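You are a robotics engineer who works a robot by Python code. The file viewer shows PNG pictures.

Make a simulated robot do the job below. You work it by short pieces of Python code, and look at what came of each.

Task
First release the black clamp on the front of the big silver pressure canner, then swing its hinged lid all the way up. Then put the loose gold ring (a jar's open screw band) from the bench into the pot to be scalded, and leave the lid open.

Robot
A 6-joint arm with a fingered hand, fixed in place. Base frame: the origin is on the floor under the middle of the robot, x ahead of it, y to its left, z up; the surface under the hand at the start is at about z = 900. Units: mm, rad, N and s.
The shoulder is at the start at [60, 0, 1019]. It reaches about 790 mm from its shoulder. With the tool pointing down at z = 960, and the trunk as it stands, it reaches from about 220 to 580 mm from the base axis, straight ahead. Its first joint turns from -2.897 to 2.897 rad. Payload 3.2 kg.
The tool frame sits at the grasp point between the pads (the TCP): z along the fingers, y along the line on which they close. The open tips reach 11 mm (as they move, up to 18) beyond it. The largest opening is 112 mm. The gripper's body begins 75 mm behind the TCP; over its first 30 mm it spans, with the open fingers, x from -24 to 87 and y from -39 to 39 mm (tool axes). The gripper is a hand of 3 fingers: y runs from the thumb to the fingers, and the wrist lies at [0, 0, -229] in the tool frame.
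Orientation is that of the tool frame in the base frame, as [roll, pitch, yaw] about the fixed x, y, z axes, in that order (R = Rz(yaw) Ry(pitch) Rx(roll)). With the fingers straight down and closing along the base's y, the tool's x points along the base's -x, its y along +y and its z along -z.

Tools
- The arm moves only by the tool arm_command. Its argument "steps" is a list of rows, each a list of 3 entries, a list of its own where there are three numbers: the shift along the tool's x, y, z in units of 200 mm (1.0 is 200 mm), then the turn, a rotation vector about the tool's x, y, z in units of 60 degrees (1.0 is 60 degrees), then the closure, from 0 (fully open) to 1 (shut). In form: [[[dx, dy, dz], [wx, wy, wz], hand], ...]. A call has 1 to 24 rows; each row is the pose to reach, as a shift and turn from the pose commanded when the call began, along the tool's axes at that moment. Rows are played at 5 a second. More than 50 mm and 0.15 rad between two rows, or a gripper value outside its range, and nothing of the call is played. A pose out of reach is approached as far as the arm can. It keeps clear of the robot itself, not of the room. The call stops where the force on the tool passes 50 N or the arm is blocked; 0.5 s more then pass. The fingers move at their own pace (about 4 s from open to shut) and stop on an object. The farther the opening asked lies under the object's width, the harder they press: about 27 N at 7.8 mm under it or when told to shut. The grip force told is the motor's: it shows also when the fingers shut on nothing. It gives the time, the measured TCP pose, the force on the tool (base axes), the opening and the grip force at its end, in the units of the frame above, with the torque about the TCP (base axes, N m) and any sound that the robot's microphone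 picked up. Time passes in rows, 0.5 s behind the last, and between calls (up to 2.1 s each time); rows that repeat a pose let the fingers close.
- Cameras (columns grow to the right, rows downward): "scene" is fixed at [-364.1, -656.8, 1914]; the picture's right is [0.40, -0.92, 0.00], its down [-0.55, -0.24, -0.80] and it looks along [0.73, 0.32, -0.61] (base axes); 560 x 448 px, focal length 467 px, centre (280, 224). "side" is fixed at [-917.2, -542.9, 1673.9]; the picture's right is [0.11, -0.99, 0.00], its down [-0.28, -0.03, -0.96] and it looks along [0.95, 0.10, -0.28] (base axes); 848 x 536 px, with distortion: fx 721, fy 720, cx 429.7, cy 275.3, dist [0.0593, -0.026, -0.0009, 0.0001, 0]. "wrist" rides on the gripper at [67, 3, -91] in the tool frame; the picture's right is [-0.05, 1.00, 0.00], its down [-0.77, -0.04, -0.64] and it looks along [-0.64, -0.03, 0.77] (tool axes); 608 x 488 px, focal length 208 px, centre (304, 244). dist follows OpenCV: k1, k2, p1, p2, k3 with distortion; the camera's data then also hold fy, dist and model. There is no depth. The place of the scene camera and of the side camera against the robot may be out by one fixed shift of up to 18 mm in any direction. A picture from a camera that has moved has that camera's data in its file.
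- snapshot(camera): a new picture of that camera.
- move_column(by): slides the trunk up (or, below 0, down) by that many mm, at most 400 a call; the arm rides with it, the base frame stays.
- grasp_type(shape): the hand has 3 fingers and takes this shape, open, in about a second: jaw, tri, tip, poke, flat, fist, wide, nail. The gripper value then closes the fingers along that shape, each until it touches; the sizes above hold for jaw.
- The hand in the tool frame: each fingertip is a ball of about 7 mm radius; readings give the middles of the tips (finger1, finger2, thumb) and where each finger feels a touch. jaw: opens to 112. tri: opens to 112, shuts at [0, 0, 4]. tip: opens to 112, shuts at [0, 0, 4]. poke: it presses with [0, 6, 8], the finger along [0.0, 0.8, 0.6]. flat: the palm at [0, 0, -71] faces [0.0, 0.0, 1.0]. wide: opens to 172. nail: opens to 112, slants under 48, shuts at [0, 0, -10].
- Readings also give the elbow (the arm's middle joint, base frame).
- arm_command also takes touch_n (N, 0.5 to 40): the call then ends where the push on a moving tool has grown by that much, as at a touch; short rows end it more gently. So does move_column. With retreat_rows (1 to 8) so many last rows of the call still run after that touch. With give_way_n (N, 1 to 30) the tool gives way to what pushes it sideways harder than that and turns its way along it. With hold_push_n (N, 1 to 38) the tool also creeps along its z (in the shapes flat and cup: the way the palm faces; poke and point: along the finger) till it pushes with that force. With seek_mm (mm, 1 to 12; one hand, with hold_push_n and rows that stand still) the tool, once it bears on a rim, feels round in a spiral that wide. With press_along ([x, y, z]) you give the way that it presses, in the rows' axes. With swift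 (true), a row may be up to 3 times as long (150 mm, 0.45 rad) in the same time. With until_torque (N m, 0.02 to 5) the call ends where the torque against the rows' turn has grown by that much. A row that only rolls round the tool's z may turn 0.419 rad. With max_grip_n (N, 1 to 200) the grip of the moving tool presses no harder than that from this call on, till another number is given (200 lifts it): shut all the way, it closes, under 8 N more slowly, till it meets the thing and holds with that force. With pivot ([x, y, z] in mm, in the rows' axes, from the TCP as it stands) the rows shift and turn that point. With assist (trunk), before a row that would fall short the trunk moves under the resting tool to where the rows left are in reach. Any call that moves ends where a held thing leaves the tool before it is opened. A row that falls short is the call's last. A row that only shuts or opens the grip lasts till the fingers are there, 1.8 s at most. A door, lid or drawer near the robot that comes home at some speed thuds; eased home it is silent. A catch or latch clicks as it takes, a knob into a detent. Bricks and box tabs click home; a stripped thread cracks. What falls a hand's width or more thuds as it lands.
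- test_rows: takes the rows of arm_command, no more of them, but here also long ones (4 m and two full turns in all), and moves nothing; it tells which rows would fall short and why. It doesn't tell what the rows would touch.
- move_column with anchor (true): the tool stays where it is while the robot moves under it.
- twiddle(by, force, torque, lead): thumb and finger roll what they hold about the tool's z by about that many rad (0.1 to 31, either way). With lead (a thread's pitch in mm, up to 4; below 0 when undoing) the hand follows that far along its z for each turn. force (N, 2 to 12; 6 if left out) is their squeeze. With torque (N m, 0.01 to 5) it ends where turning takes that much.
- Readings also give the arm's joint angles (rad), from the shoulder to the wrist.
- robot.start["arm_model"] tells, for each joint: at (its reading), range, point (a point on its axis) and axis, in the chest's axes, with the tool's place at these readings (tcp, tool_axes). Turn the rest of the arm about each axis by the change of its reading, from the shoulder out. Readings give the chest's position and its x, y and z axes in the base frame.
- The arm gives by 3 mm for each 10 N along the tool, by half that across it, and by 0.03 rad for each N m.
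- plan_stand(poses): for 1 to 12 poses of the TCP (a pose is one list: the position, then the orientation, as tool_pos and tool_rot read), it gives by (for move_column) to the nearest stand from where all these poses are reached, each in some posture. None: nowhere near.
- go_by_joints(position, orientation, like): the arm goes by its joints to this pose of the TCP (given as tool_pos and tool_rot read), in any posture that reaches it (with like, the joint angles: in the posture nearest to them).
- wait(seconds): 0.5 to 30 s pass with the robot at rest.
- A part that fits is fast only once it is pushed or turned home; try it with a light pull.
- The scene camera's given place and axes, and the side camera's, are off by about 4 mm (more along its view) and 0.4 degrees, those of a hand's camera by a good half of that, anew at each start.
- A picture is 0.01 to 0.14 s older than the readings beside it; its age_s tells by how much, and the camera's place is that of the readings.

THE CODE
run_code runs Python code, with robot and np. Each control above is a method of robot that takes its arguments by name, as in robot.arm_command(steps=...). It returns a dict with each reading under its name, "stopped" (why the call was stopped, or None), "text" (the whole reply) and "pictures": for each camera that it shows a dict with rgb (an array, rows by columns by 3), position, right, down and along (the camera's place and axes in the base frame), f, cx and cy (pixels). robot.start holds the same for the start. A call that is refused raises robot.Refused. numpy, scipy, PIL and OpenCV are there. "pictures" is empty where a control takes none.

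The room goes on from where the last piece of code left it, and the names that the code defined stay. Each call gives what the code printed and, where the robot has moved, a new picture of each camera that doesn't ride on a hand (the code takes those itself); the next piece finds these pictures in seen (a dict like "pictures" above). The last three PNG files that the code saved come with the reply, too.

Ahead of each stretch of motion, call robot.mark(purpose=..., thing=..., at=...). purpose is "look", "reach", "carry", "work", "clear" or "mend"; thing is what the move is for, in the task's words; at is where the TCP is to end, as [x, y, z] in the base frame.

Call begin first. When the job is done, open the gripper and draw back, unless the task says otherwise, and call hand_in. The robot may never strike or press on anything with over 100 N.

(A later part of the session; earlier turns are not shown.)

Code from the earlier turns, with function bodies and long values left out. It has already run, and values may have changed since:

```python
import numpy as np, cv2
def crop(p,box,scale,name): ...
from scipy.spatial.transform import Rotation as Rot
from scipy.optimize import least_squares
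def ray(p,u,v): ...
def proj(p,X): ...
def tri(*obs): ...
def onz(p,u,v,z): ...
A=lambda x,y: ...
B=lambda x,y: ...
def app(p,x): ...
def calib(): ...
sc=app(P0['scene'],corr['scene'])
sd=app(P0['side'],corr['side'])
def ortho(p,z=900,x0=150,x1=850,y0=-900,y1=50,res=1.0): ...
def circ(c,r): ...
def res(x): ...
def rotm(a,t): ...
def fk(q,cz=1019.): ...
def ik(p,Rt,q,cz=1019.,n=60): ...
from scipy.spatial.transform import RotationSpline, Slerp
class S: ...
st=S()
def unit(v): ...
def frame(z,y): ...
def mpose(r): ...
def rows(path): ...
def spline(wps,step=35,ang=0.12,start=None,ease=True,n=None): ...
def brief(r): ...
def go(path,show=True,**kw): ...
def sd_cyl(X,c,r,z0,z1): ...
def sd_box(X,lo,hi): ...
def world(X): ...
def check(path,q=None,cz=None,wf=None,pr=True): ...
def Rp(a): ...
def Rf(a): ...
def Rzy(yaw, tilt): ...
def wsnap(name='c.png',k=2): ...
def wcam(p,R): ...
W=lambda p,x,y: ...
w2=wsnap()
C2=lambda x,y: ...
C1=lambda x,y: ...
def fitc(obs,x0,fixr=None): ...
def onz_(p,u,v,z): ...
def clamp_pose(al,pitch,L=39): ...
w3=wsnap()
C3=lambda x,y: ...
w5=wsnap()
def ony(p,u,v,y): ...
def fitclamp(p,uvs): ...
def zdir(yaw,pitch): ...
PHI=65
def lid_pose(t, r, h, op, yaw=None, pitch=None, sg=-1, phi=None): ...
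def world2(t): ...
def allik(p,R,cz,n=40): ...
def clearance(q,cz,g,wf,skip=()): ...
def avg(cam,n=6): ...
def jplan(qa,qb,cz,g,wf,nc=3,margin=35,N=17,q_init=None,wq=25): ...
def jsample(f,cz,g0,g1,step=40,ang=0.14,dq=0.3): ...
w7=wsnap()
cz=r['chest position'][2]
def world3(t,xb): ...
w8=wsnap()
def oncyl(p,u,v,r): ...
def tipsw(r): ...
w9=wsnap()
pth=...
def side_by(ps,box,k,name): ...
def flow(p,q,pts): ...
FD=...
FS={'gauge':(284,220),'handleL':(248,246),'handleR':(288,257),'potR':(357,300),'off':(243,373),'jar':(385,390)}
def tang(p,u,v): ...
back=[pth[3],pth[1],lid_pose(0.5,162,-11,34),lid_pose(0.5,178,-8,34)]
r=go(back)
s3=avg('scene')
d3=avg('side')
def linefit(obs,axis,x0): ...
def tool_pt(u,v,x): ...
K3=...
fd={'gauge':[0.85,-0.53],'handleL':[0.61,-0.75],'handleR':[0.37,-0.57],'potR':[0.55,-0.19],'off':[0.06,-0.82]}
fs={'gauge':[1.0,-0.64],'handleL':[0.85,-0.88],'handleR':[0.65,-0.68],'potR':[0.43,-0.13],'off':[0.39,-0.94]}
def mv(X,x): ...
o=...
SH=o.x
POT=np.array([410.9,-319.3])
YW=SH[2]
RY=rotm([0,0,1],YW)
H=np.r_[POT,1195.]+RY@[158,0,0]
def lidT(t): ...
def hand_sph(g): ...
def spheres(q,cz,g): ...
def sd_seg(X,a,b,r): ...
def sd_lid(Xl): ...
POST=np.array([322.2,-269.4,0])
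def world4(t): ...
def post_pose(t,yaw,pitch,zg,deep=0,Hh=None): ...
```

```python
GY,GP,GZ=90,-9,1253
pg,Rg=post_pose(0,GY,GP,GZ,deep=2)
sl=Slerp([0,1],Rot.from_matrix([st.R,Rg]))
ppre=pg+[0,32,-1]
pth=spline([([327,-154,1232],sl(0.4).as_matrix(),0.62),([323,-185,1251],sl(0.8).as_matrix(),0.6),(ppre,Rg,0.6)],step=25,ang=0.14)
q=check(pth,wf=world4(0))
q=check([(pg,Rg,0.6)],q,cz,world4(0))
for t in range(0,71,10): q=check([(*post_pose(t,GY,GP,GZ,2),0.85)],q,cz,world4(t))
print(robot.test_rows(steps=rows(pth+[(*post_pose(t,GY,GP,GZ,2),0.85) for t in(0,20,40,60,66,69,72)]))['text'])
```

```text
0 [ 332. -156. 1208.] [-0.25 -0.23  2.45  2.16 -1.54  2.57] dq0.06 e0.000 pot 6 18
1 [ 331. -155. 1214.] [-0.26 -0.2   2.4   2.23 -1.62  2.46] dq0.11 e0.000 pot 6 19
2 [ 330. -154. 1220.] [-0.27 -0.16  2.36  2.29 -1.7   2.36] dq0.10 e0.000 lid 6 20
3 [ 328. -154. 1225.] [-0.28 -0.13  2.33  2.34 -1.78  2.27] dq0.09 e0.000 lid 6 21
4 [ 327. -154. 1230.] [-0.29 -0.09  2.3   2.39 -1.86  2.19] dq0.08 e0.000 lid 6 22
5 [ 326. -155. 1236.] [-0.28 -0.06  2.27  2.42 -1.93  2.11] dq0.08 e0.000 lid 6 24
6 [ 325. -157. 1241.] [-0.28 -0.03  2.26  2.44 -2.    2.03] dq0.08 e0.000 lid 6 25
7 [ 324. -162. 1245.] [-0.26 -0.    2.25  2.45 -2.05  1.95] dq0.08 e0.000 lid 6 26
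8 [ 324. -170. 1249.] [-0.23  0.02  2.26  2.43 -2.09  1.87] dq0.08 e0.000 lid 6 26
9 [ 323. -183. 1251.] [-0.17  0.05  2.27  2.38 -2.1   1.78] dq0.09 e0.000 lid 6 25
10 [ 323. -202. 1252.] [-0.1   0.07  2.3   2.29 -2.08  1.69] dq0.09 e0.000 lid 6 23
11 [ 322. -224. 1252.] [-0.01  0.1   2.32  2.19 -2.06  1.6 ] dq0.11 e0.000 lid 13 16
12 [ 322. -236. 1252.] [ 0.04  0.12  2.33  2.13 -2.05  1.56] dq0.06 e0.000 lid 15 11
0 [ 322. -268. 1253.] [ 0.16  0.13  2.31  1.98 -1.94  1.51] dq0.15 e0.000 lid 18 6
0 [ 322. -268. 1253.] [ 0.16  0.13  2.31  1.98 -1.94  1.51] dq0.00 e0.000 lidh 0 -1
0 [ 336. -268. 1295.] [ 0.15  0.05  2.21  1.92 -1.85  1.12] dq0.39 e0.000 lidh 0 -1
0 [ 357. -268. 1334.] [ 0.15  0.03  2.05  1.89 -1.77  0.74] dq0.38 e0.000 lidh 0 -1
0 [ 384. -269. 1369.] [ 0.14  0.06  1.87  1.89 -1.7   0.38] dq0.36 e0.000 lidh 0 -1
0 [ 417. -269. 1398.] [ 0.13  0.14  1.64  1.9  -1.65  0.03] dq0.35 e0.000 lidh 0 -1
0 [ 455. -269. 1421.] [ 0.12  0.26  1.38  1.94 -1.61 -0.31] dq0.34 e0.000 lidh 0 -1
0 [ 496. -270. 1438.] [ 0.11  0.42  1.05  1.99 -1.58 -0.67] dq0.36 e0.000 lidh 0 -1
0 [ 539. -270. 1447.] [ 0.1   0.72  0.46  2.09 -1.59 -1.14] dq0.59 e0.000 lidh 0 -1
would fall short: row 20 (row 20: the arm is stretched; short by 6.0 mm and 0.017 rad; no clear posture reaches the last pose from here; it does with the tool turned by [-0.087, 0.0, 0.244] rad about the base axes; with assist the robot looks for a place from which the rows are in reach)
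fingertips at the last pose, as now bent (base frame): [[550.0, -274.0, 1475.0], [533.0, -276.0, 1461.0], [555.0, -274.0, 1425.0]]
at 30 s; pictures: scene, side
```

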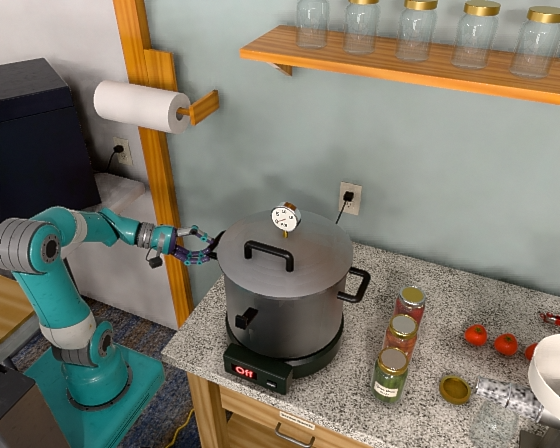

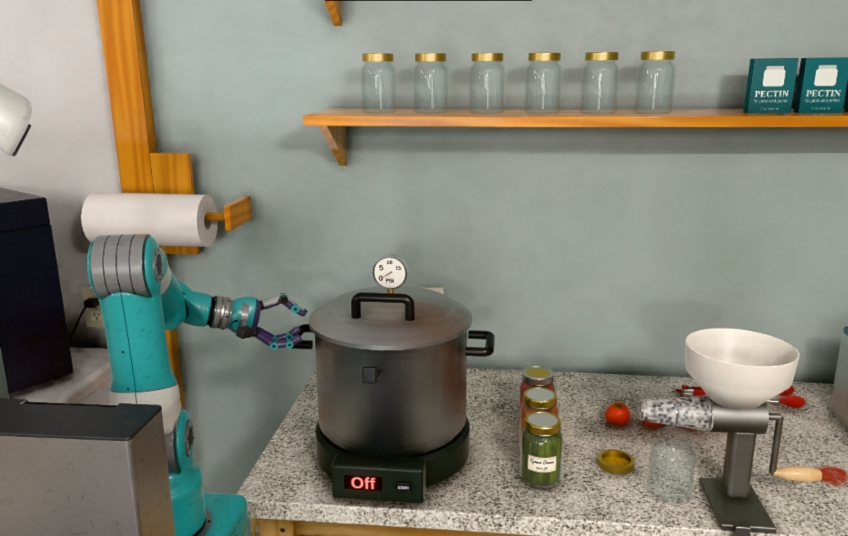

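```python
robot.mark(purpose='reach',thing='hinged lid',at=[float(v) for v in pg.round()])
pth=spline([([327,-154,1232],sl(0.4).as_matrix(),0.62),([323,-185,1251],sl(0.8).as_matrix(),0.58),(ppre,Rg,0.58),(pg,Rg,0.58)],step=22,ang=0.14)
r=go(pth)
print(tipsw(r))
w12=wsnap()
crop(w12,(240,130,370,290),7,'a.png')
```

```text
Traceback (most recent call last):
  File "code37", line 4, in <module>
    r=go(pth)
  File "code7", line 27, in go
    r=robot.arm_command(steps=rows(path),**kw);st.r=r
Refused: row 11 steps farther than a row can; nothing moved
at 30 s; pictures: scene, side
```

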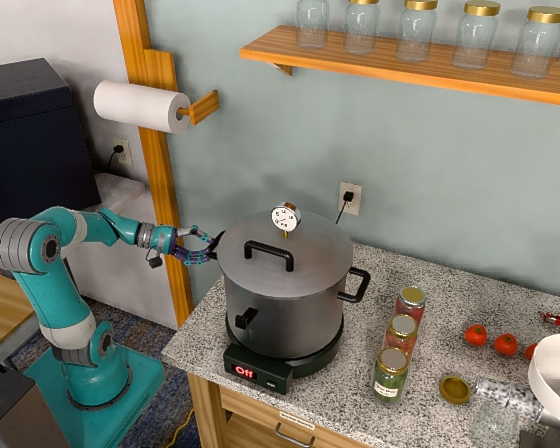

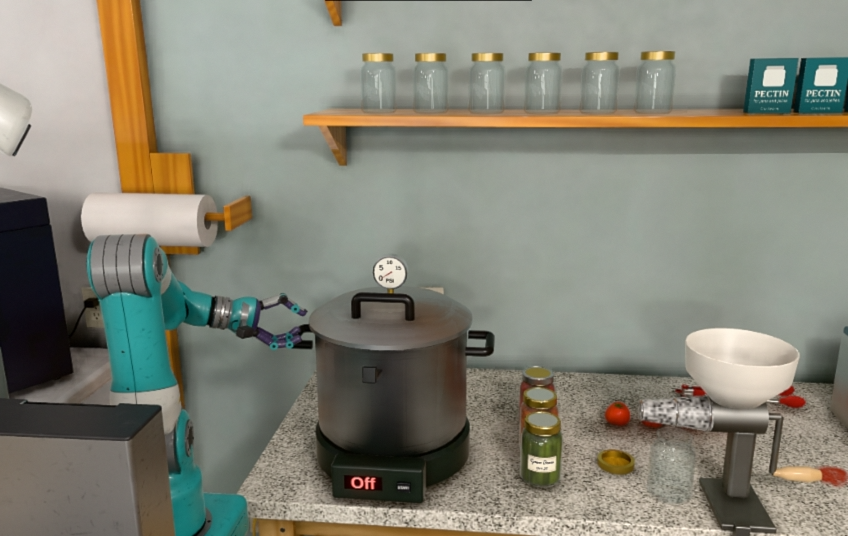

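```python
def steps(path):
    P_=np.array([st.p]+[a[0] for a in path]);Rr=Rot.from_matrix([st.R]+[a[1] for a in path])
    return np.linalg.norm(np.diff(P_,axis=0),axis=1).max(),(Rr[:-1].inv()*Rr[1:]).magnitude().max()
pth=spline([([327,-154,1232],sl(0.4).as_matrix(),0.62),([323,-185,1251],sl(0.8).as_matrix(),0.58),(ppre,sl(0.975).as_matrix(),0.58),(pg,Rg,0.58)],step=22,ang=0.13)
print(len(pth),steps(pth))
r=go(pth)
print(tipsw(r))
w12=wsnap()
crop(w12,(240,130,370,290),7,'a.png')
```

```text
15 (np.float64(23.202564401786294), np.float64(0.14494257983338518))
stopped: None
t: 33.6
tool_pos: [322.5, -268.7, 1252.4]
tool_rot: [-0.002, -1.414, 1.568]
wrist_force: [0.0, -0.1, -0.2]
ft_torque: [0.04, -0.02, -0.02]
gripper_width: 46.4
gripper_force: 0.0
shape: tip
fingertips: [[10.0, 30.3, 4.0], [-10.3, 29.8, 4.0], [-0.4, -30.5, 2.7]]
joint angles: [0.162, 0.129, 0.0, 2.309, 1.979, -1.939, 1.508]
elbow: [129.2, -10.8, 1392.5]
joints allow a turn about the tool's z of: [1.396, -4.363]
chest position: [-0.3, -1.4, 1105.8]
[[ 292.19 -270.94 1262.89]
 [ 292.68 -274.12 1242.84]
 [ 352.99 -271.57 1252.44]]
at 34 s; pictures: scene, side, c.png, a.png
```

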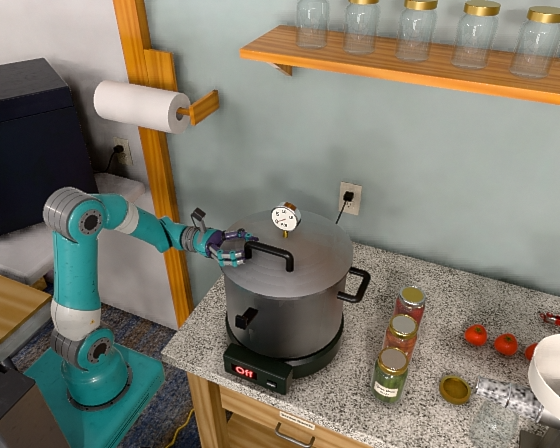

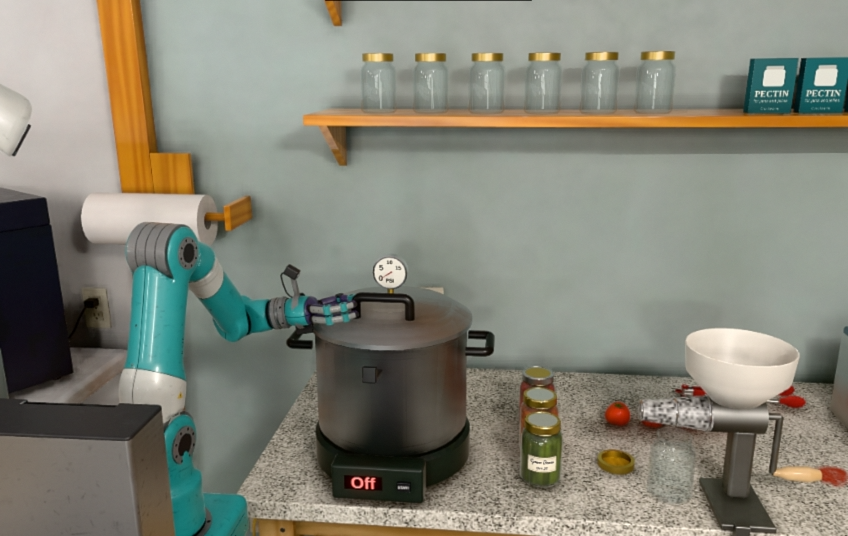

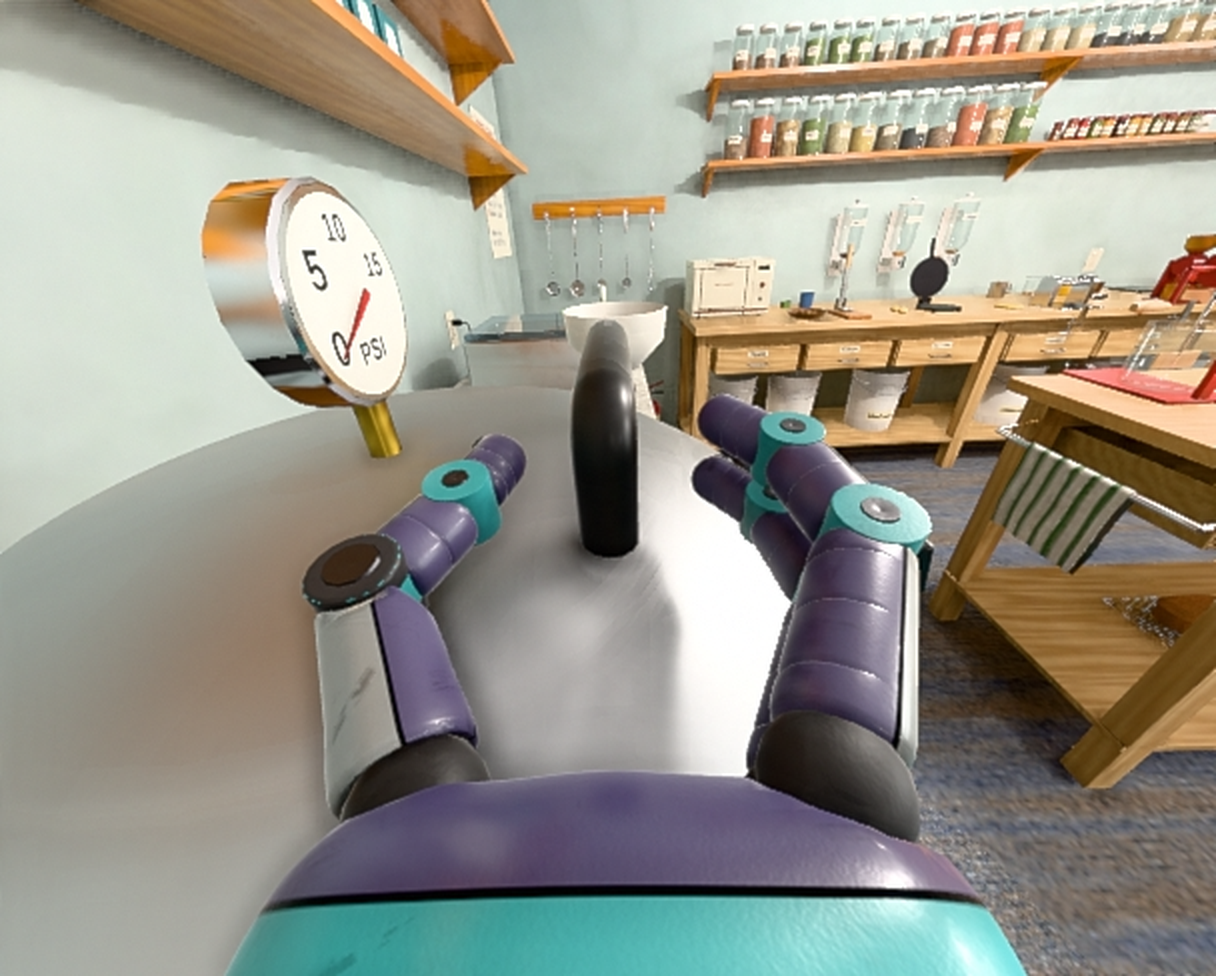

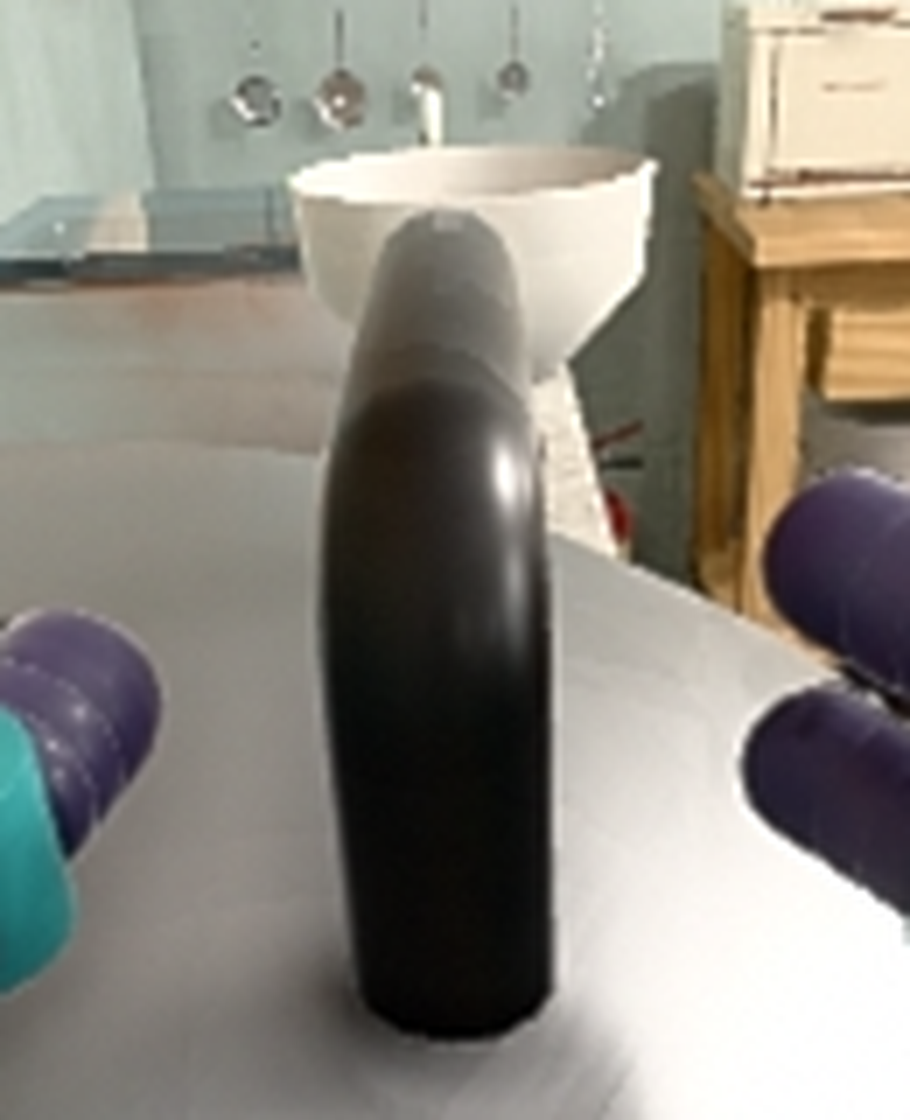

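```python
robot.mark(purpose='work',thing='hinged lid',at=[float(v) for v in post_pose(68,GY,GP,GZ,2)[0].round()])
r=go([(pg,Rg,1.0)])
print(tipsw(r))
if r['gripper_width']>8:
    pth=[(*post_pose(t,GY,GP,GZ,2),1.0) for t in (1,2.2,3.4,4.6,5.8,7,8.2)]
    r=go(pth,touch_n=22)
w13=wsnap()
```

```text
stopped: None
t: 35.6
tool_pos: [321.3, -269.3, 1253.5]
tool_rot: [-0.007, -1.414, 1.575]
wrist_force: [2.5, -1.3, -0.6]
mean force: [0.42, -0.24, 0.15]
ft_torque: [-0.04, -0.04, -0.02]
gripper_width: 13.8
gripper_force: 27.1
shape: tip
fingertips: [[10.0, 11.3, 4.1], [-10.8, 12.2, 3.9], [0.4, -13.7, 3.0]]
touch: [[8.9, 8.4, 3.3], [-8.3, 8.7, 2.6], [-0.3, -9.0, 3.0]]
joint angles: [0.162, 0.129, 0.0, 2.307, 1.977, -1.937, 1.506]
elbow: [129.2, -10.8, 1392.5]
joints allow a turn about the tool's z of: [1.396, -4.363]
chest position: [-0.1, -1.6, 1105.8]
[[ 309.98 -271.76 1264.01]
 [ 309.1  -274.81 1243.43]
 [ 334.99 -272.24 1254.38]]
stopped: None
t: 37.5
tool_pos: [332.8, -269.8, 1286.9]
tool_rot: [0.766, -1.362, 0.814]
wrist_force: [-0.9, -1.7, -15.8]
ft_torque: [-0.03, 0.01, -0.03]
gripper_width: 14.5
gripper_force: 26.6
shape: tip
fingertips: [[10.0, 11.3, 4.1], [-10.8, 12.2, 3.9], [0.0, -12.5, 1.9]]
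touch: [[7.8, 8.3, 4.1], [-8.0, 9.2, 2.9], [-0.1, -8.8, 1.7]]
joint angles: [0.159, 0.058, 0.0, 2.229, 1.93, -1.862, 1.178]
elbow: [112.6, -8.5, 1397.8]
joints allow a turn about the tool's z of: [1.745, -4.189]
chest position: [0.9, -1.1, 1105.1]
at 38 s; pictures: scene, side, c.png
```

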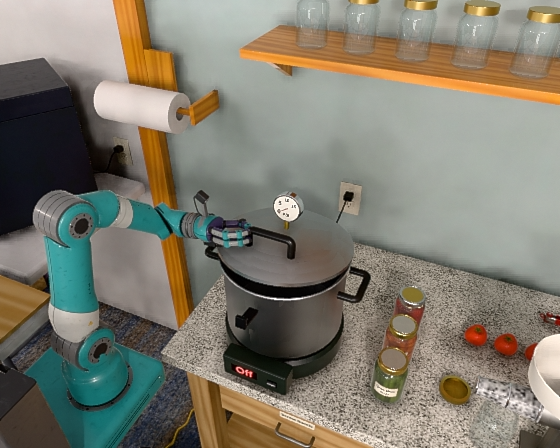

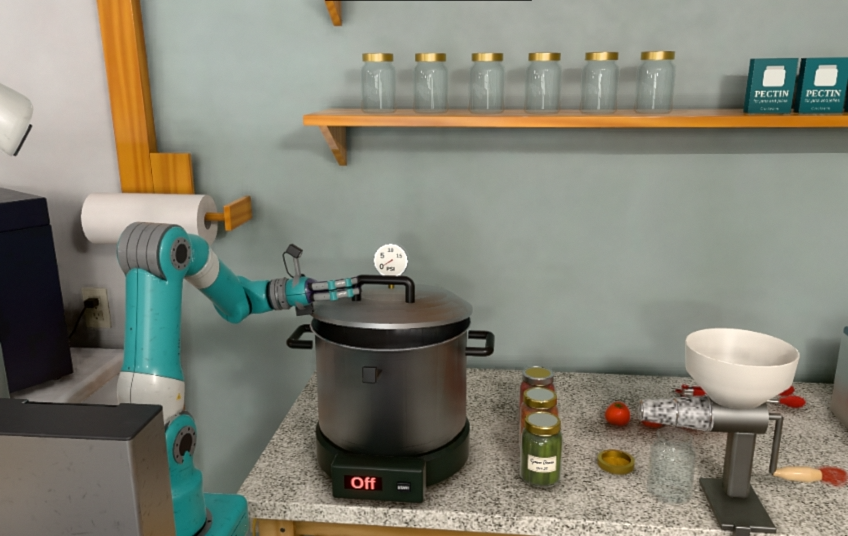

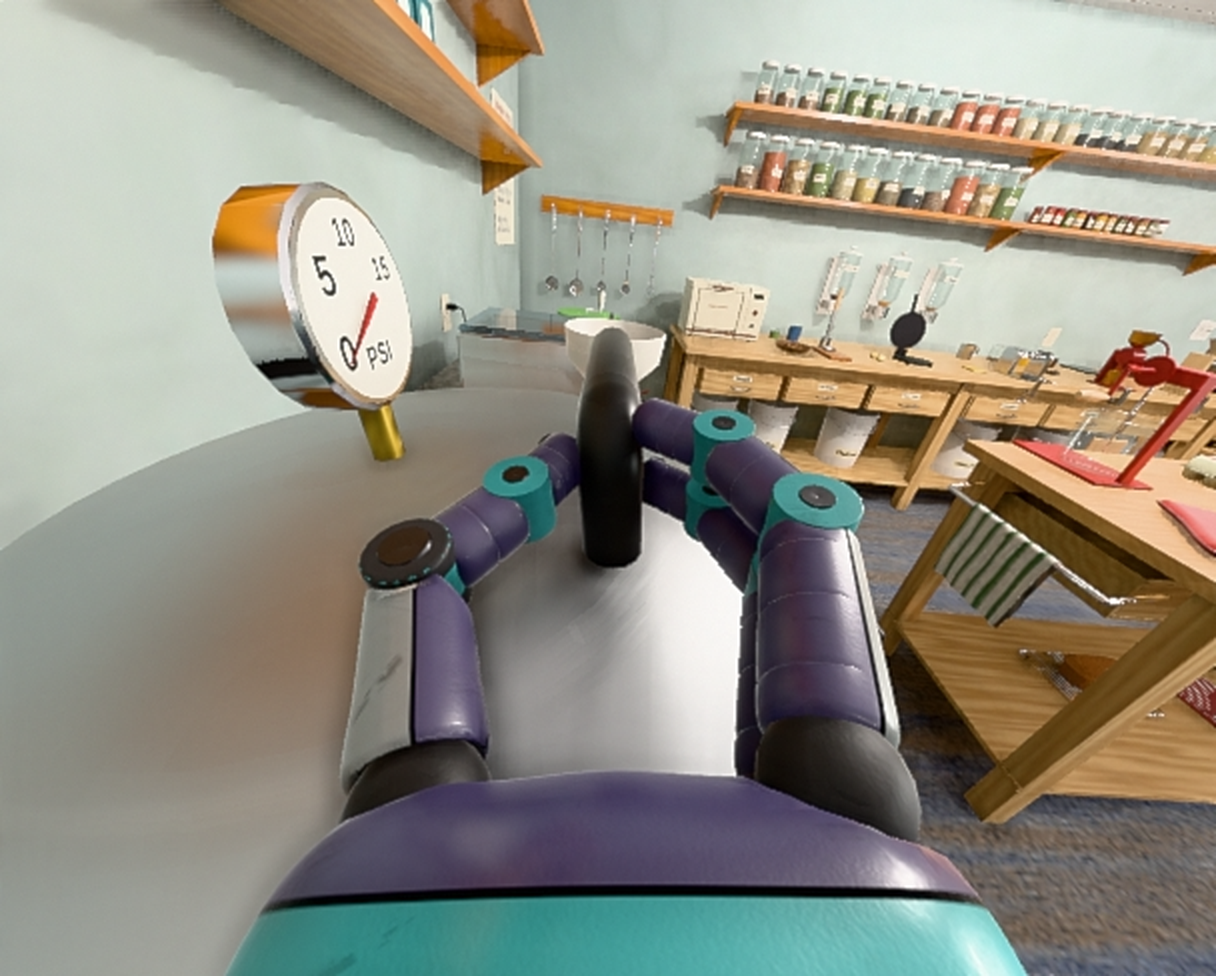

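```python
def lidforce(r):
    p,R=mpose(r);u=p-H;u-=RY[:,1]*(u@RY[:,1]);L=np.linalg.norm(u);u/=L;t=np.cross(RY[:,1],u);F=np.array(r.get('mean force',r['wrist_force']))
    print('radius %.1f dir %.1f  F radial %.1f tangential %.1f side %.1f'%(L,np.degrees(np.arctan2(u[2],-u[0])),F@u,F@t,F[1]))
lidforce(r)
pth=[(*post_pose(t,GY,GP,GZ,2),1.0) for t in np.arange(11,39,3)]
r=go(pth,touch_n=10);lidforce(r)
w14=wsnap()
```

```text
radius 253.8 dir 21.2  F radial -4.9 tangential -15.0 side -1.7
stopped: stopped in row 2: the force on the tool changed by as much as was asked; the commanded pose now lies on the row's line, as far along as the tool got
t: 38.7
tool_pos: [336.5, -269.2, 1298.7]
tool_rot: [0.843, -1.338, 0.741]
wrist_force: [2.6, -0.6, -1.3]
ft_torque: [0.01, -0.02, 0.02]
gripper_width: 11.2
gripper_force: 26.9
shape: tip
fingertips: [[9.9, -3.2, -2.9], [-10.2, 14.1, 5.2], [-0.1, -9.4, 1.0]]
touch: [-, [-8.6, 11.0, 3.6], [-0.8, -4.8, 2.1]]
joint angles: [0.157, 0.047, 0.0, 2.196, 1.92, -1.847, 1.1]
elbow: [105.6, -4.5, 1398.5]
joints allow a turn about the tool's z of: [1.92, -4.014]
chest position: [0.2, 0.0, 1105.2]
stopped in row 2: the force on the tool changed by as much as was asked; the commanded pose now lies on the row's line, as far along as the tool got
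radius 254.9 dir 24.0  F radial -2.9 tangential -0.1 side -0.6
at 39 s; pictures: scene, side, c.png
```

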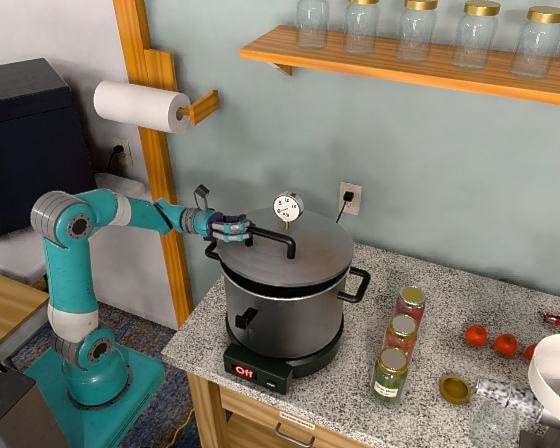

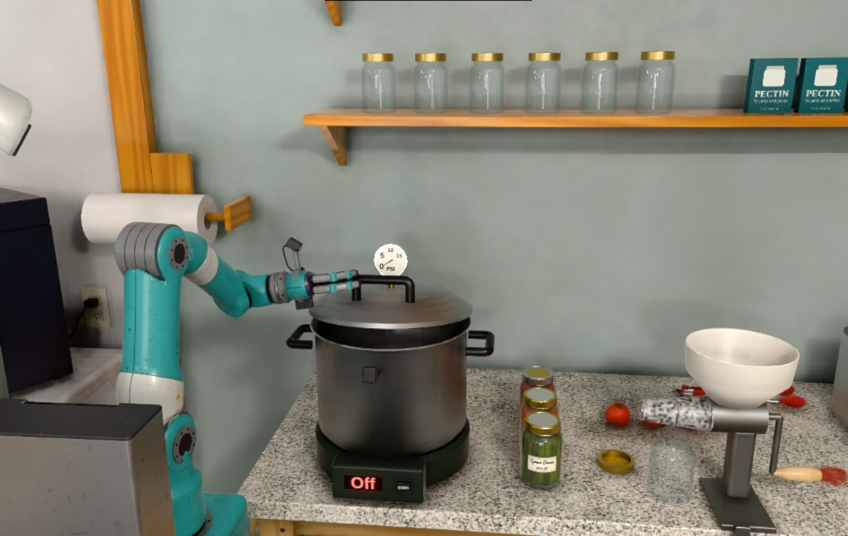

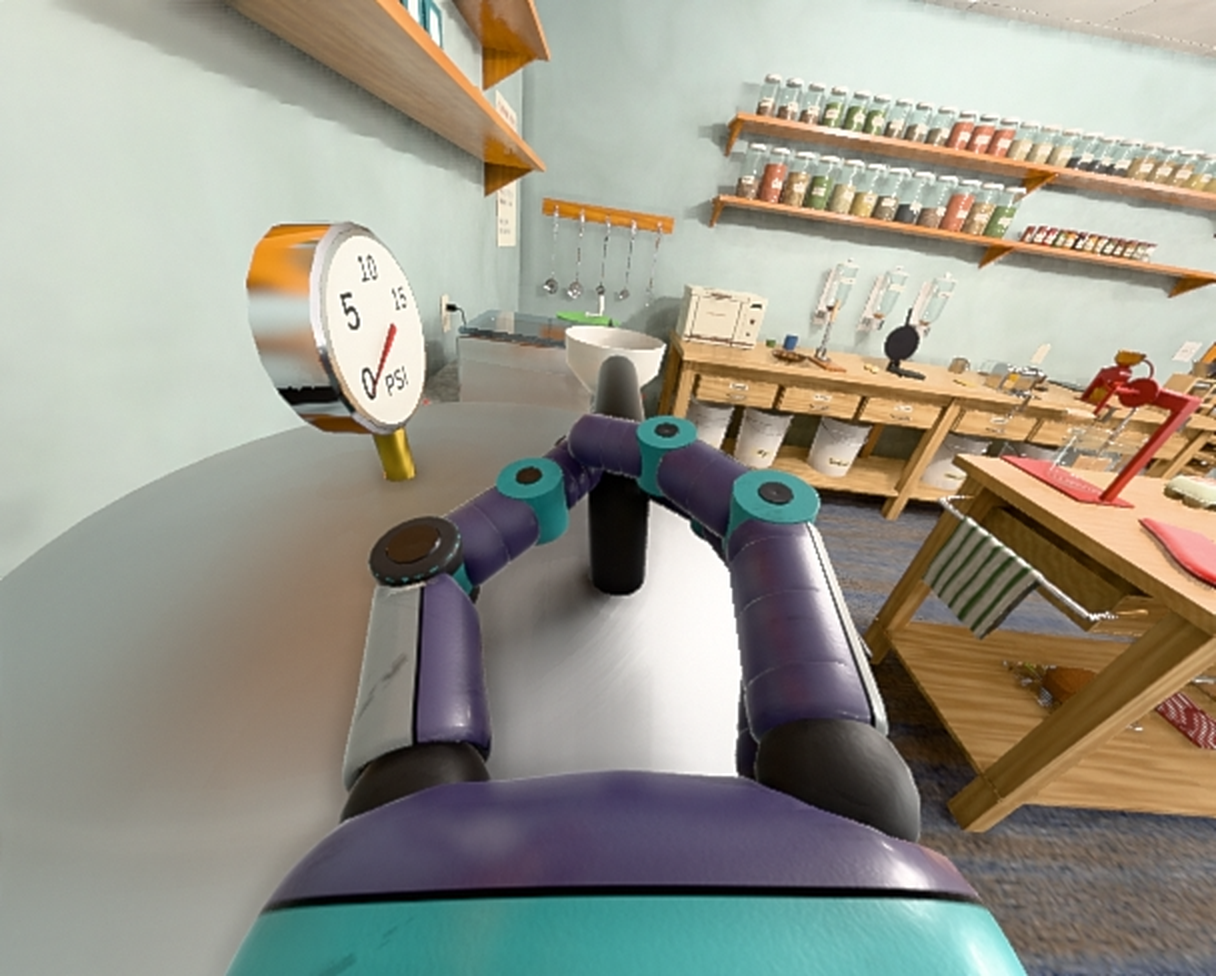

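```python
s4=avg('scene');d4=avg('side')
crop(d4,(280,230,500,400),5,'a.png')
G0=mv([404,-320.6,1288.4],SH);HR0=mv([319,-367,1264],SH)
for t in(6,7,8,9): print(t,[(proj(c,H+lidT(t)@(X-H))-o_)*k for X in(G0,HR0) for c,o_,k in((d4,[280,230],5),(s4,[0,0],1))])
TH=7.6
def lid_pose(t,r,h,op,yaw=None,pitch=None,phi=None):
    ph=np.radians(PHI if phi is None else phi);T=lidT(t)
    f=H+T@(np.array([POT[0]-r*np.cos(ph),POT[1]+r*np.sin(ph),1193+h])-H)
    if yaw is None: yaw=np.interp(t,[0,40,80,100,115],[68,70,62,55,46])
    if pitch is None: pitch=np.interp(t,[0,15,80,115],[18,18,-4,-16])
    R=frame(zdir(yaw,pitch),-T[:,2])
    return f-R@np.array([0,op/2+6.7,4]),R,1-op/112
PHI=62
pin=lid_pose(TH,142,-10,42);pa=lid_pose(TH,186,-8,42)
sl=Slerp([0,1],Rot.from_matrix([st.R,pa[1]]))
print(pa[0],pin[0])
pth=spline([([336,-215,1292],sl(0.12).as_matrix(),0.62),([331,-162,1275],sl(0.5).as_matrix(),0.625),(pa[0]+[0,0,2],sl(0.95).as_matrix(),pa[2]),lid_pose(TH,168,-10,42)],start=(st.p,st.R,0.62),step=28,ang=0.125)
print(steps(pth))
q=check(pth+[pin],wf=world4(TH))
for t in range(15,116,10): q=check([lid_pose(t,141,-7,42)],q,cz,world4(t))
```

```text
6 [array([554.8 , 166.69]), array([287.16, 210.74]), array([642.27, 273.63]), array([290.57, 244.38])]
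7 [array([555.5 , 158.84]), array([287.53, 209.32]), array([642.8, 261.4]), array([290.93, 242.37])]
8 [array([556.23, 151.06]), array([287.9 , 207.91]), array([643.36, 249.2 ]), array([291.3 , 240.35])]
9 [array([556.97, 143.36]), array([288.28, 206.49]), array([643.94, 237.03]), array([291.68, 238.32])]
[ 329.42 -158.14 1245.11] [ 349.62 -196.99 1240.35]
(np.float64(27.895117221327478), np.float64(0.12835355367044146))
0 [ 336. -254. 1297.] [ 0.1   0.04  2.19  1.99 -1.89  1.15] dq0.07 e0.000 lidh 6 11
1 [ 336. -227. 1294.] [-0.    0.02  2.19  2.13 -1.97  1.25] dq0.14 e0.000 lid 6 25
2 [ 336. -205. 1290.] [-0.09  0.02  2.17  2.24 -2.03  1.35] dq0.11 e0.000 lid 6 26
3 [ 336. -190. 1287.] [-0.14  0.01  2.15  2.32 -2.06  1.45] dq0.10 e0.000 lid 6 26
4 [ 336. -180. 1284.] [-0.18 -0.01  2.14  2.37 -2.06  1.54] dq0.09 e0.000 lid 6 24
5 [ 335. -173. 1280.] [-0.21 -0.03  2.13  2.4  -2.04  1.62] dq0.08 e0.000 lid 6 22
6 [ 333. -167. 1277.] [-0.23 -0.06  2.14  2.42 -2.01  1.71] dq0.08 e0.000 lid 6 21
7 [ 330. -159. 1274.] [-0.26 -0.09  2.15  2.44 -1.99  1.8 ] dq0.09 e0.000 lid 6 24
8 [ 326. -151. 1271.] [-0.29 -0.13  2.16  2.47 -1.98  1.9 ] dq0.10 e0.000 lid 6 31
9 [ 322. -143. 1267.] [-0.33 -0.16  2.18  2.49 -1.96  1.99] dq0.10 e0.000 lid 6 38
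10 [ 319. -138. 1263.] [-0.35 -0.2   2.21  2.49 -1.93  2.09] dq0.09 e0.000 lid 6 43
11 [ 319. -138. 1258.] [-0.35 -0.23  2.24  2.46 -1.86  2.16] dq0.07 e0.000 lid 6 43
12 [ 323. -145. 1253.] [-0.31 -0.26  2.27  2.38 -1.75  2.21] dq0.11 e0.000 lid 6 34
13 [ 331. -162. 1246.] [-0.21 -0.28  2.3   2.26 -1.57  2.24] dq0.18 e0.000 lid 6 15
14 [ 338. -174. 1242.] [-0.14 -0.28  2.32  2.18 -1.46  2.26] dq0.11 e0.000 lid 6 5
15 [ 350. -197. 1240.] [-0.03 -0.24  2.29  2.08 -1.32  2.2 ] dq0.13 e0.000 lid 0 3
0 [ 358. -197. 1271.] [-0.03 -0.24  2.17  2.15 -1.36  1.97] dq0.24 e0.000 lid 6 0
0 [ 373. -193. 1308.] [-0.06 -0.2   2.04  2.16 -1.44  1.78] dq0.19 e0.000 lid 0 0
0 [ 394. -191. 1341.] [-0.08 -0.13  1.9   2.15 -1.5   1.59] dq0.19 e0.000 lid 0 -1
0 [ 421. -188. 1369.] [-0.08 -0.06  1.77  2.11 -1.52  1.39] dq0.20 e0.000 lid 6 0
0 [ 452. -185. 1392.] [-0.08  0.02  1.64  2.05 -1.48  1.17] dq0.21 e0.000 lid 6 0
0 [ 487. -182. 1408.] [-0.08  0.12  1.52  1.98 -1.43  0.96] dq0.22 e0.000 lid 6 0
0 [ 525. -180. 1418.] [-0.06  0.23  1.39  1.9  -1.38  0.73] dq0.22 e0.000 lid 6 0
0 [ 563. -179. 1420.] [-0.05  0.33  1.28  1.8  -1.3   0.51] dq0.22 e0.000 lid 6 0
0 [ 602. -180. 1414.] [-0.02  0.43  1.2   1.68 -1.21  0.3 ] dq0.21 e0.000 lid 6 0
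0 [ 638. -181. 1402.] [ 0.01  0.53  1.15  1.52 -1.11  0.12] dq0.17 e0.000 lid 6 0
0 [ 673. -184. 1384.] [ 0.06  0.61  1.12  1.31 -1.    0.02] dq0.21 e0.000 lid 6 0
at 39 s; pictures: a.png
```

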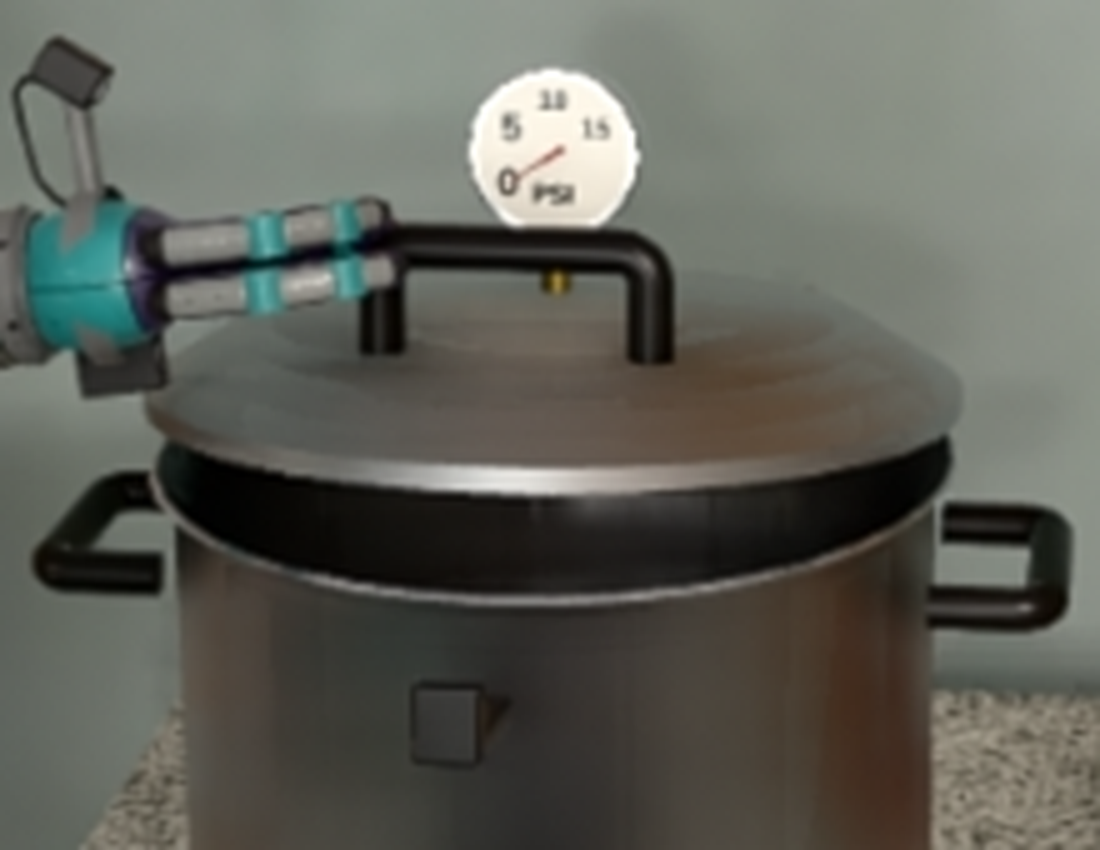

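```python
TH=7.7
_hs=hand_sph
def hand_sph(g):
    c,r_=_hs(g);return np.vstack([c,[-28,0,-88]]),np.r_[r_,18]
pin=lid_pose(TH,142,-11,42);pa=lid_pose(TH,188,-9,42)
robot.mark(purpose='reach',thing='hinged lid',at=[float(v) for v in pin[0].round()])
r=go([(st.p,st.R,0.7)])
if r['gripper_width']>25:
    sl=Slerp([0,1],Rot.from_matrix([st.R,pa[1]]))
    pth=spline([([336,-215,1294],sl(0.12).as_matrix(),0.63),([332,-168,1274],sl(0.5).as_matrix(),0.625),(pa[0]+[0,0,4],sl(0.88).as_matrix(),pa[2]),lid_pose(TH,174,-11,42)],step=28,ang=0.125)
    print(steps(pth));check(pth,wf=world4(TH))
    r=go(pth)
w15=wsnap()
```

```text
stopped: None
t: 40.6
tool_pos: [336.3, -269.2, 1298.4]
tool_rot: [0.852, -1.338, 0.733]
wrist_force: [0.5, 0.2, 0.7]
mean force: [-4.31, 1.55, 2.03]
ft_torque: [0.04, 0.04, -0.01]
gripper_width: 35.2
gripper_force: 0.0
shape: tip
fingertips: [[9.9, 24.3, 4.7], [-10.7, 23.7, 3.5], [0.7, -24.6, 3.6]]
joint angles: [0.157, 0.047, 0.0, 2.194, 1.923, -1.847, 1.098]
elbow: [105.6, -4.5, 1398.5]
joints allow a turn about the tool's z of: [1.92, -4.014]
chest position: [-0.1, 0.1, 1105.0]
(np.float64(27.850471537705918), np.float64(0.12801857518891466))
0 [ 336. -254. 1298.] [ 0.1   0.04  2.19  1.99 -1.89  1.14] dq0.07 e0.000 lidh 6 8
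1 [ 336. -227. 1295.] [-0.    0.02  2.18  2.13 -1.97  1.24] dq0.14 e0.000 lid 6 25
2 [ 336. -205. 1293.] [-0.09  0.01  2.16  2.24 -2.03  1.34] dq0.11 e0.000 lid 6 28
3 [ 335. -190. 1289.] [-0.14  0.    2.15  2.32 -2.06  1.44] dq0.10 e0.000 lid 6 28
4 [ 335. -181. 1286.] [-0.18 -0.02  2.14  2.37 -2.05  1.53] dq0.09 e0.000 lid 6 25
5 [ 334. -175. 1282.] [-0.2  -0.04  2.13  2.39 -2.03  1.61] dq0.08 e0.000 lid 6 22
6 [ 333. -171. 1277.] [-0.21 -0.06  2.14  2.4  -1.99  1.7 ] dq0.08 e0.000 lid 6 18
7 [ 331. -167. 1272.] [-0.23 -0.09  2.15  2.41 -1.95  1.78] dq0.08 e0.000 lid 6 17
8 [ 330. -162. 1267.] [-0.25 -0.12  2.17  2.42 -1.91  1.86] dq0.09 e0.000 lid 6 19
9 [ 328. -157. 1262.] [-0.26 -0.15  2.19  2.42 -1.87  1.95] dq0.09 e0.000 lid 6 22
10 [ 327. -154. 1257.] [-0.27 -0.19  2.22  2.4  -1.82  2.04] dq0.08 e0.000 lid 6 25
11 [ 327. -154. 1253.] [-0.27 -0.22  2.25  2.37 -1.76  2.11] dq0.08 e0.000 lid 6 24
12 [ 329. -157. 1248.] [-0.25 -0.25  2.28  2.32 -1.67  2.18] dq0.09 e0.000 lid 6 21
13 [ 333. -164. 1244.] [-0.2  -0.28  2.31  2.25 -1.55  2.24] dq0.12 e0.000 lid 6 14
14 [ 335. -169. 1242.] [-0.17 -0.29  2.32  2.2  -1.49  2.27] dq0.06 e0.000 lid 6 10
stopped: None
t: 43.9
tool_pos: [333.3, -167.9, 1239.9]
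tool_rot: [-1.895, -0.136, -2.725]
wrist_force: [0.6, -0.1, -0.3]
ft_torque: [0.01, 0.01, -0.01]
gripper_width: 41.3
gripper_force: 0.2
shape: tip
fingertips: [[9.7, 27.6, 4.3], [-9.9, 27.0, 4.0], [-0.7, -28.4, 3.4]]
joint angles: [-0.175, -0.288, 0.0, 2.323, 2.215, -1.496, 2.262]
elbow: [9.5, -8.5, 1397.0]
joints allow a turn about the tool's z of: [0.698, -5.236]
chest position: [-0.6, -0.3, 1105.9]
at 44 s; pictures: scene, side, c.png
```

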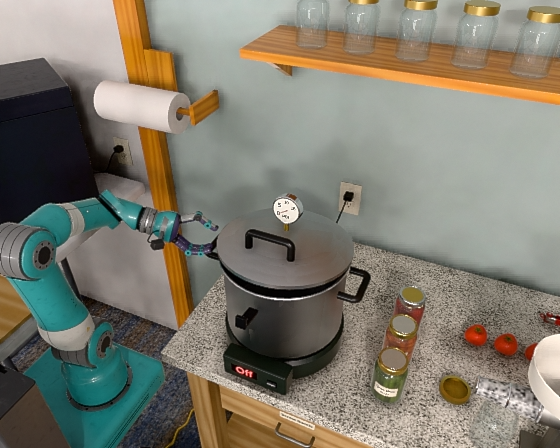

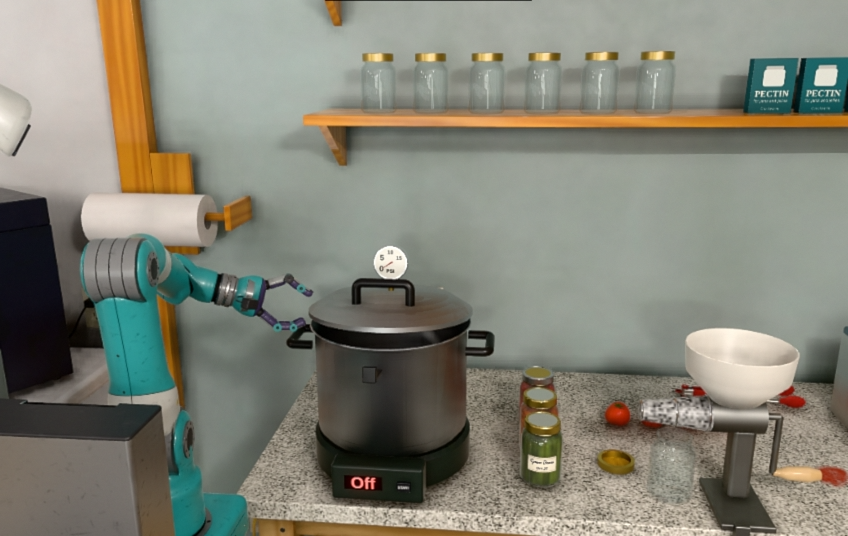

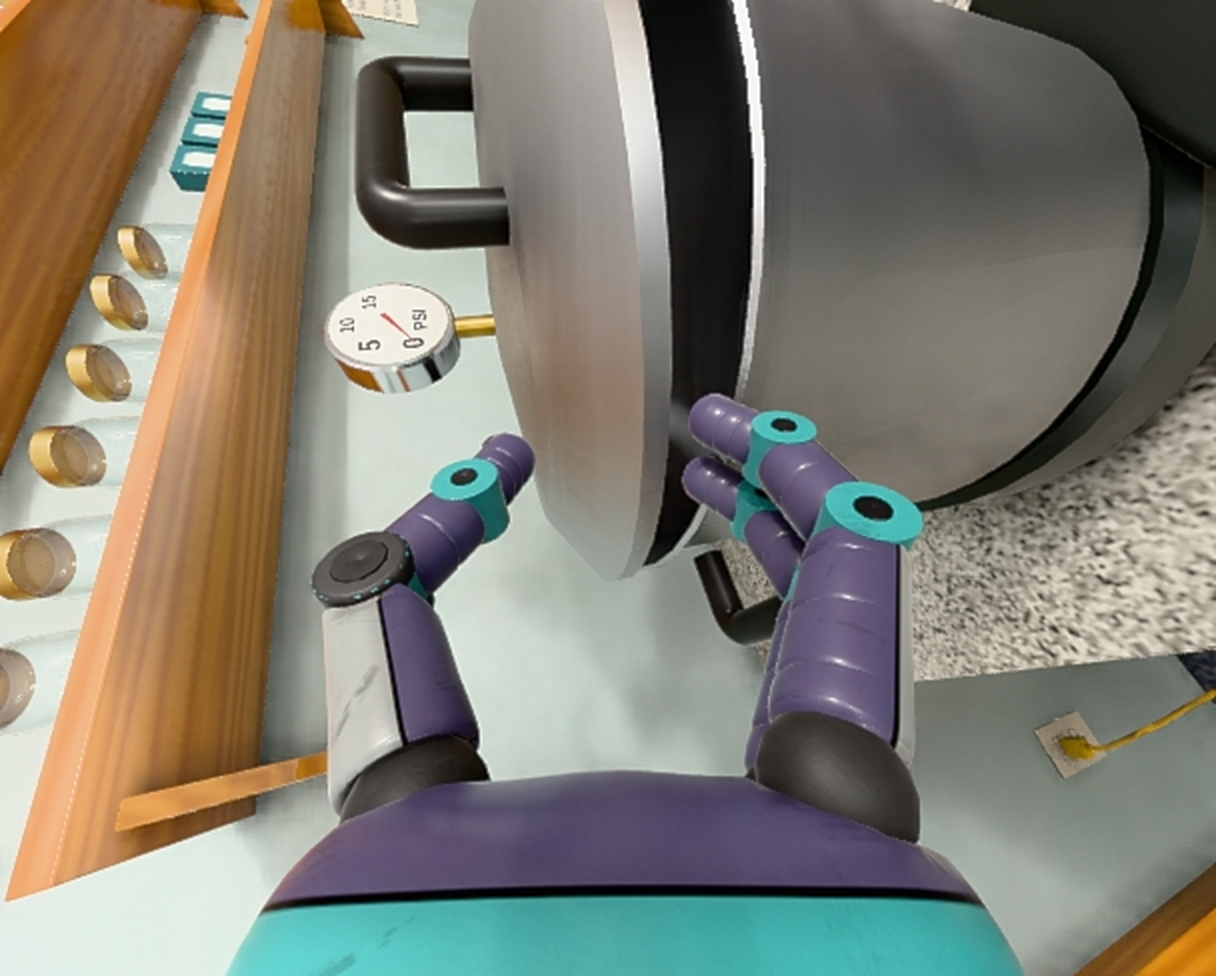

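```python
def lidangle(p,pts,h=1193,rr=159.5,t0=7):
    def res(x):
        T=lidT(x[0]);out=[]
        for u,v in pts:
            o,d=ray(p,u/2,v/2);o=(o-H)@T+H;d=d@T
            C=circ([*POT,h],rr)-o;out.append(np.min(np.linalg.norm(np.cross(C,d),axis=1)))
        return out
    ts=np.arange(t0-5,t0+5,0.1);e=[np.mean(res([t])) for t in ts];return ts[np.argmin(e)],min(e)
for uv in[(660,150),(670,300),(668,450)]:print('lid edge',oncyl(*W(w15,*uv),159.5))
for uv in[(748,100),(752,200),(744,350),(765,200),(755,350)]:print('pot lip',oncyl(*W(w15,*uv),156))
print(lidangle(w15,[(660,150),(670,300),(668,450)]))
print(tipsw(r),st.p)
d5=avg('side',2);s5=avg('scene',2)
flow(d4,d5,{'gauge':(390,260),'hR':(410,281),'off':(363,483)})
print(robot.snapshot(camera='wrist').keys())
```

```text
lid edge [ 282.76 -224.33 1220.14]
lid edge [ 305.76 -199.36 1217.97]
lid edge [ 342.25 -175.33 1213.96]
pot lip [ 275.79 -241.31 1190.52]
pot lip [ 290.08 -220.61 1190.87]
pot lip [ 318.7  -193.46 1190.11]
pot lip [ 289.89 -220.85 1186.54]
pot lip [ 318.79 -193.39 1186.05]
(np.float64(5.3000000000000025), np.float64(0.2683778634535416))
[[ 319.19 -168.99 1213.94]
 [ 336.99 -161.01 1211.94]
 [ 342.1  -177.42 1265.4 ]] [ 334.68 -168.72 1241.8 ]
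{'gauge': [-0.21, 2.3], 'hR': [-0.13, 3.41], 'off': [0.0, -0.0]}
dict_keys(['stopped', 'text', 'taken', 'pictures'])
at 44 s; pictures: none, as the robot has not moved
```

```python
st.p,st.R=mpose(r)
pth=[lid_pose(6,168,-12.5,42),lid_pose(6,162,-13.5,42),lid_pose(6,155,-13.5,42),lid_pose(6,148,-13,42)]
r=go(pth,touch_n=6)
if not r['stopped']:
    robot.mark(purpose='work',thing='hinged lid',at=[float(v) for v in lid_pose(100,141,-7,42)[0].round()])
    pth=[lid_pose(7,145.5,-12,42),lid_pose(8.5,143,-11,42),lid_pose(10.5,141,-9,42),lid_pose(13,140,-7,42),lid_pose(16,140,-7,42)]
    r=go(pth,touch_n=26);lidforce(r)
w16=wsnap()
```

```text
stopped: None
t: 45.5
tool_pos: [345.3, -193.2, 1230.2]
tool_rot: [-1.893, -0.101, -2.736]
wrist_force: [-0.9, 0.8, -0.9]
ft_torque: [-0.02, 0.01, 0.01]
gripper_width: 41.3
gripper_force: 0.1
shape: tip
fingertips: [[9.7, 27.6, 4.3], [-9.9, 27.0, 4.0], [-0.7, -28.4, 3.4]]
joint angles: [-0.049, -0.244, 0.0, 2.321, 2.093, -1.346, 2.265]
elbow: [22.2, -0.7, 1397.1]
joints allow a turn about the tool's z of: [0.698, -5.236]
chest position: [-0.6, -0.3, 1105.9]
stopped: None
t: 47.9
tool_pos: [356.4, -194.3, 1269.9]
tool_rot: [-1.905, -0.249, -2.689]
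wrist_force: [-6.7, 4.5, -15.4]
ft_torque: [0.05, 0.06, 0.0]
gripper_width: 40.3
gripper_force: 0.0
shape: tip
fingertips: [[9.5, 25.9, 3.9], [-10.5, 24.9, 4.3], [0.4, -28.2, 4.5]]
touch: [[10.1, 21.9, 2.7], [-9.4, 21.1, 2.9], -]
joint angles: [-0.03, -0.237, 0.0, 2.162, 2.164, -1.363, 1.948]
elbow: [22.2, 0.1, 1401.2]
joints allow a turn about the tool's z of: [1.047, -4.887]
chest position: [-1.1, -0.1, 1105.8]
radius 226.5 dir 19.3  F radial 1.3 tangential -16.8 side 4.5
at 48 s; pictures: scene, side, c.png
```

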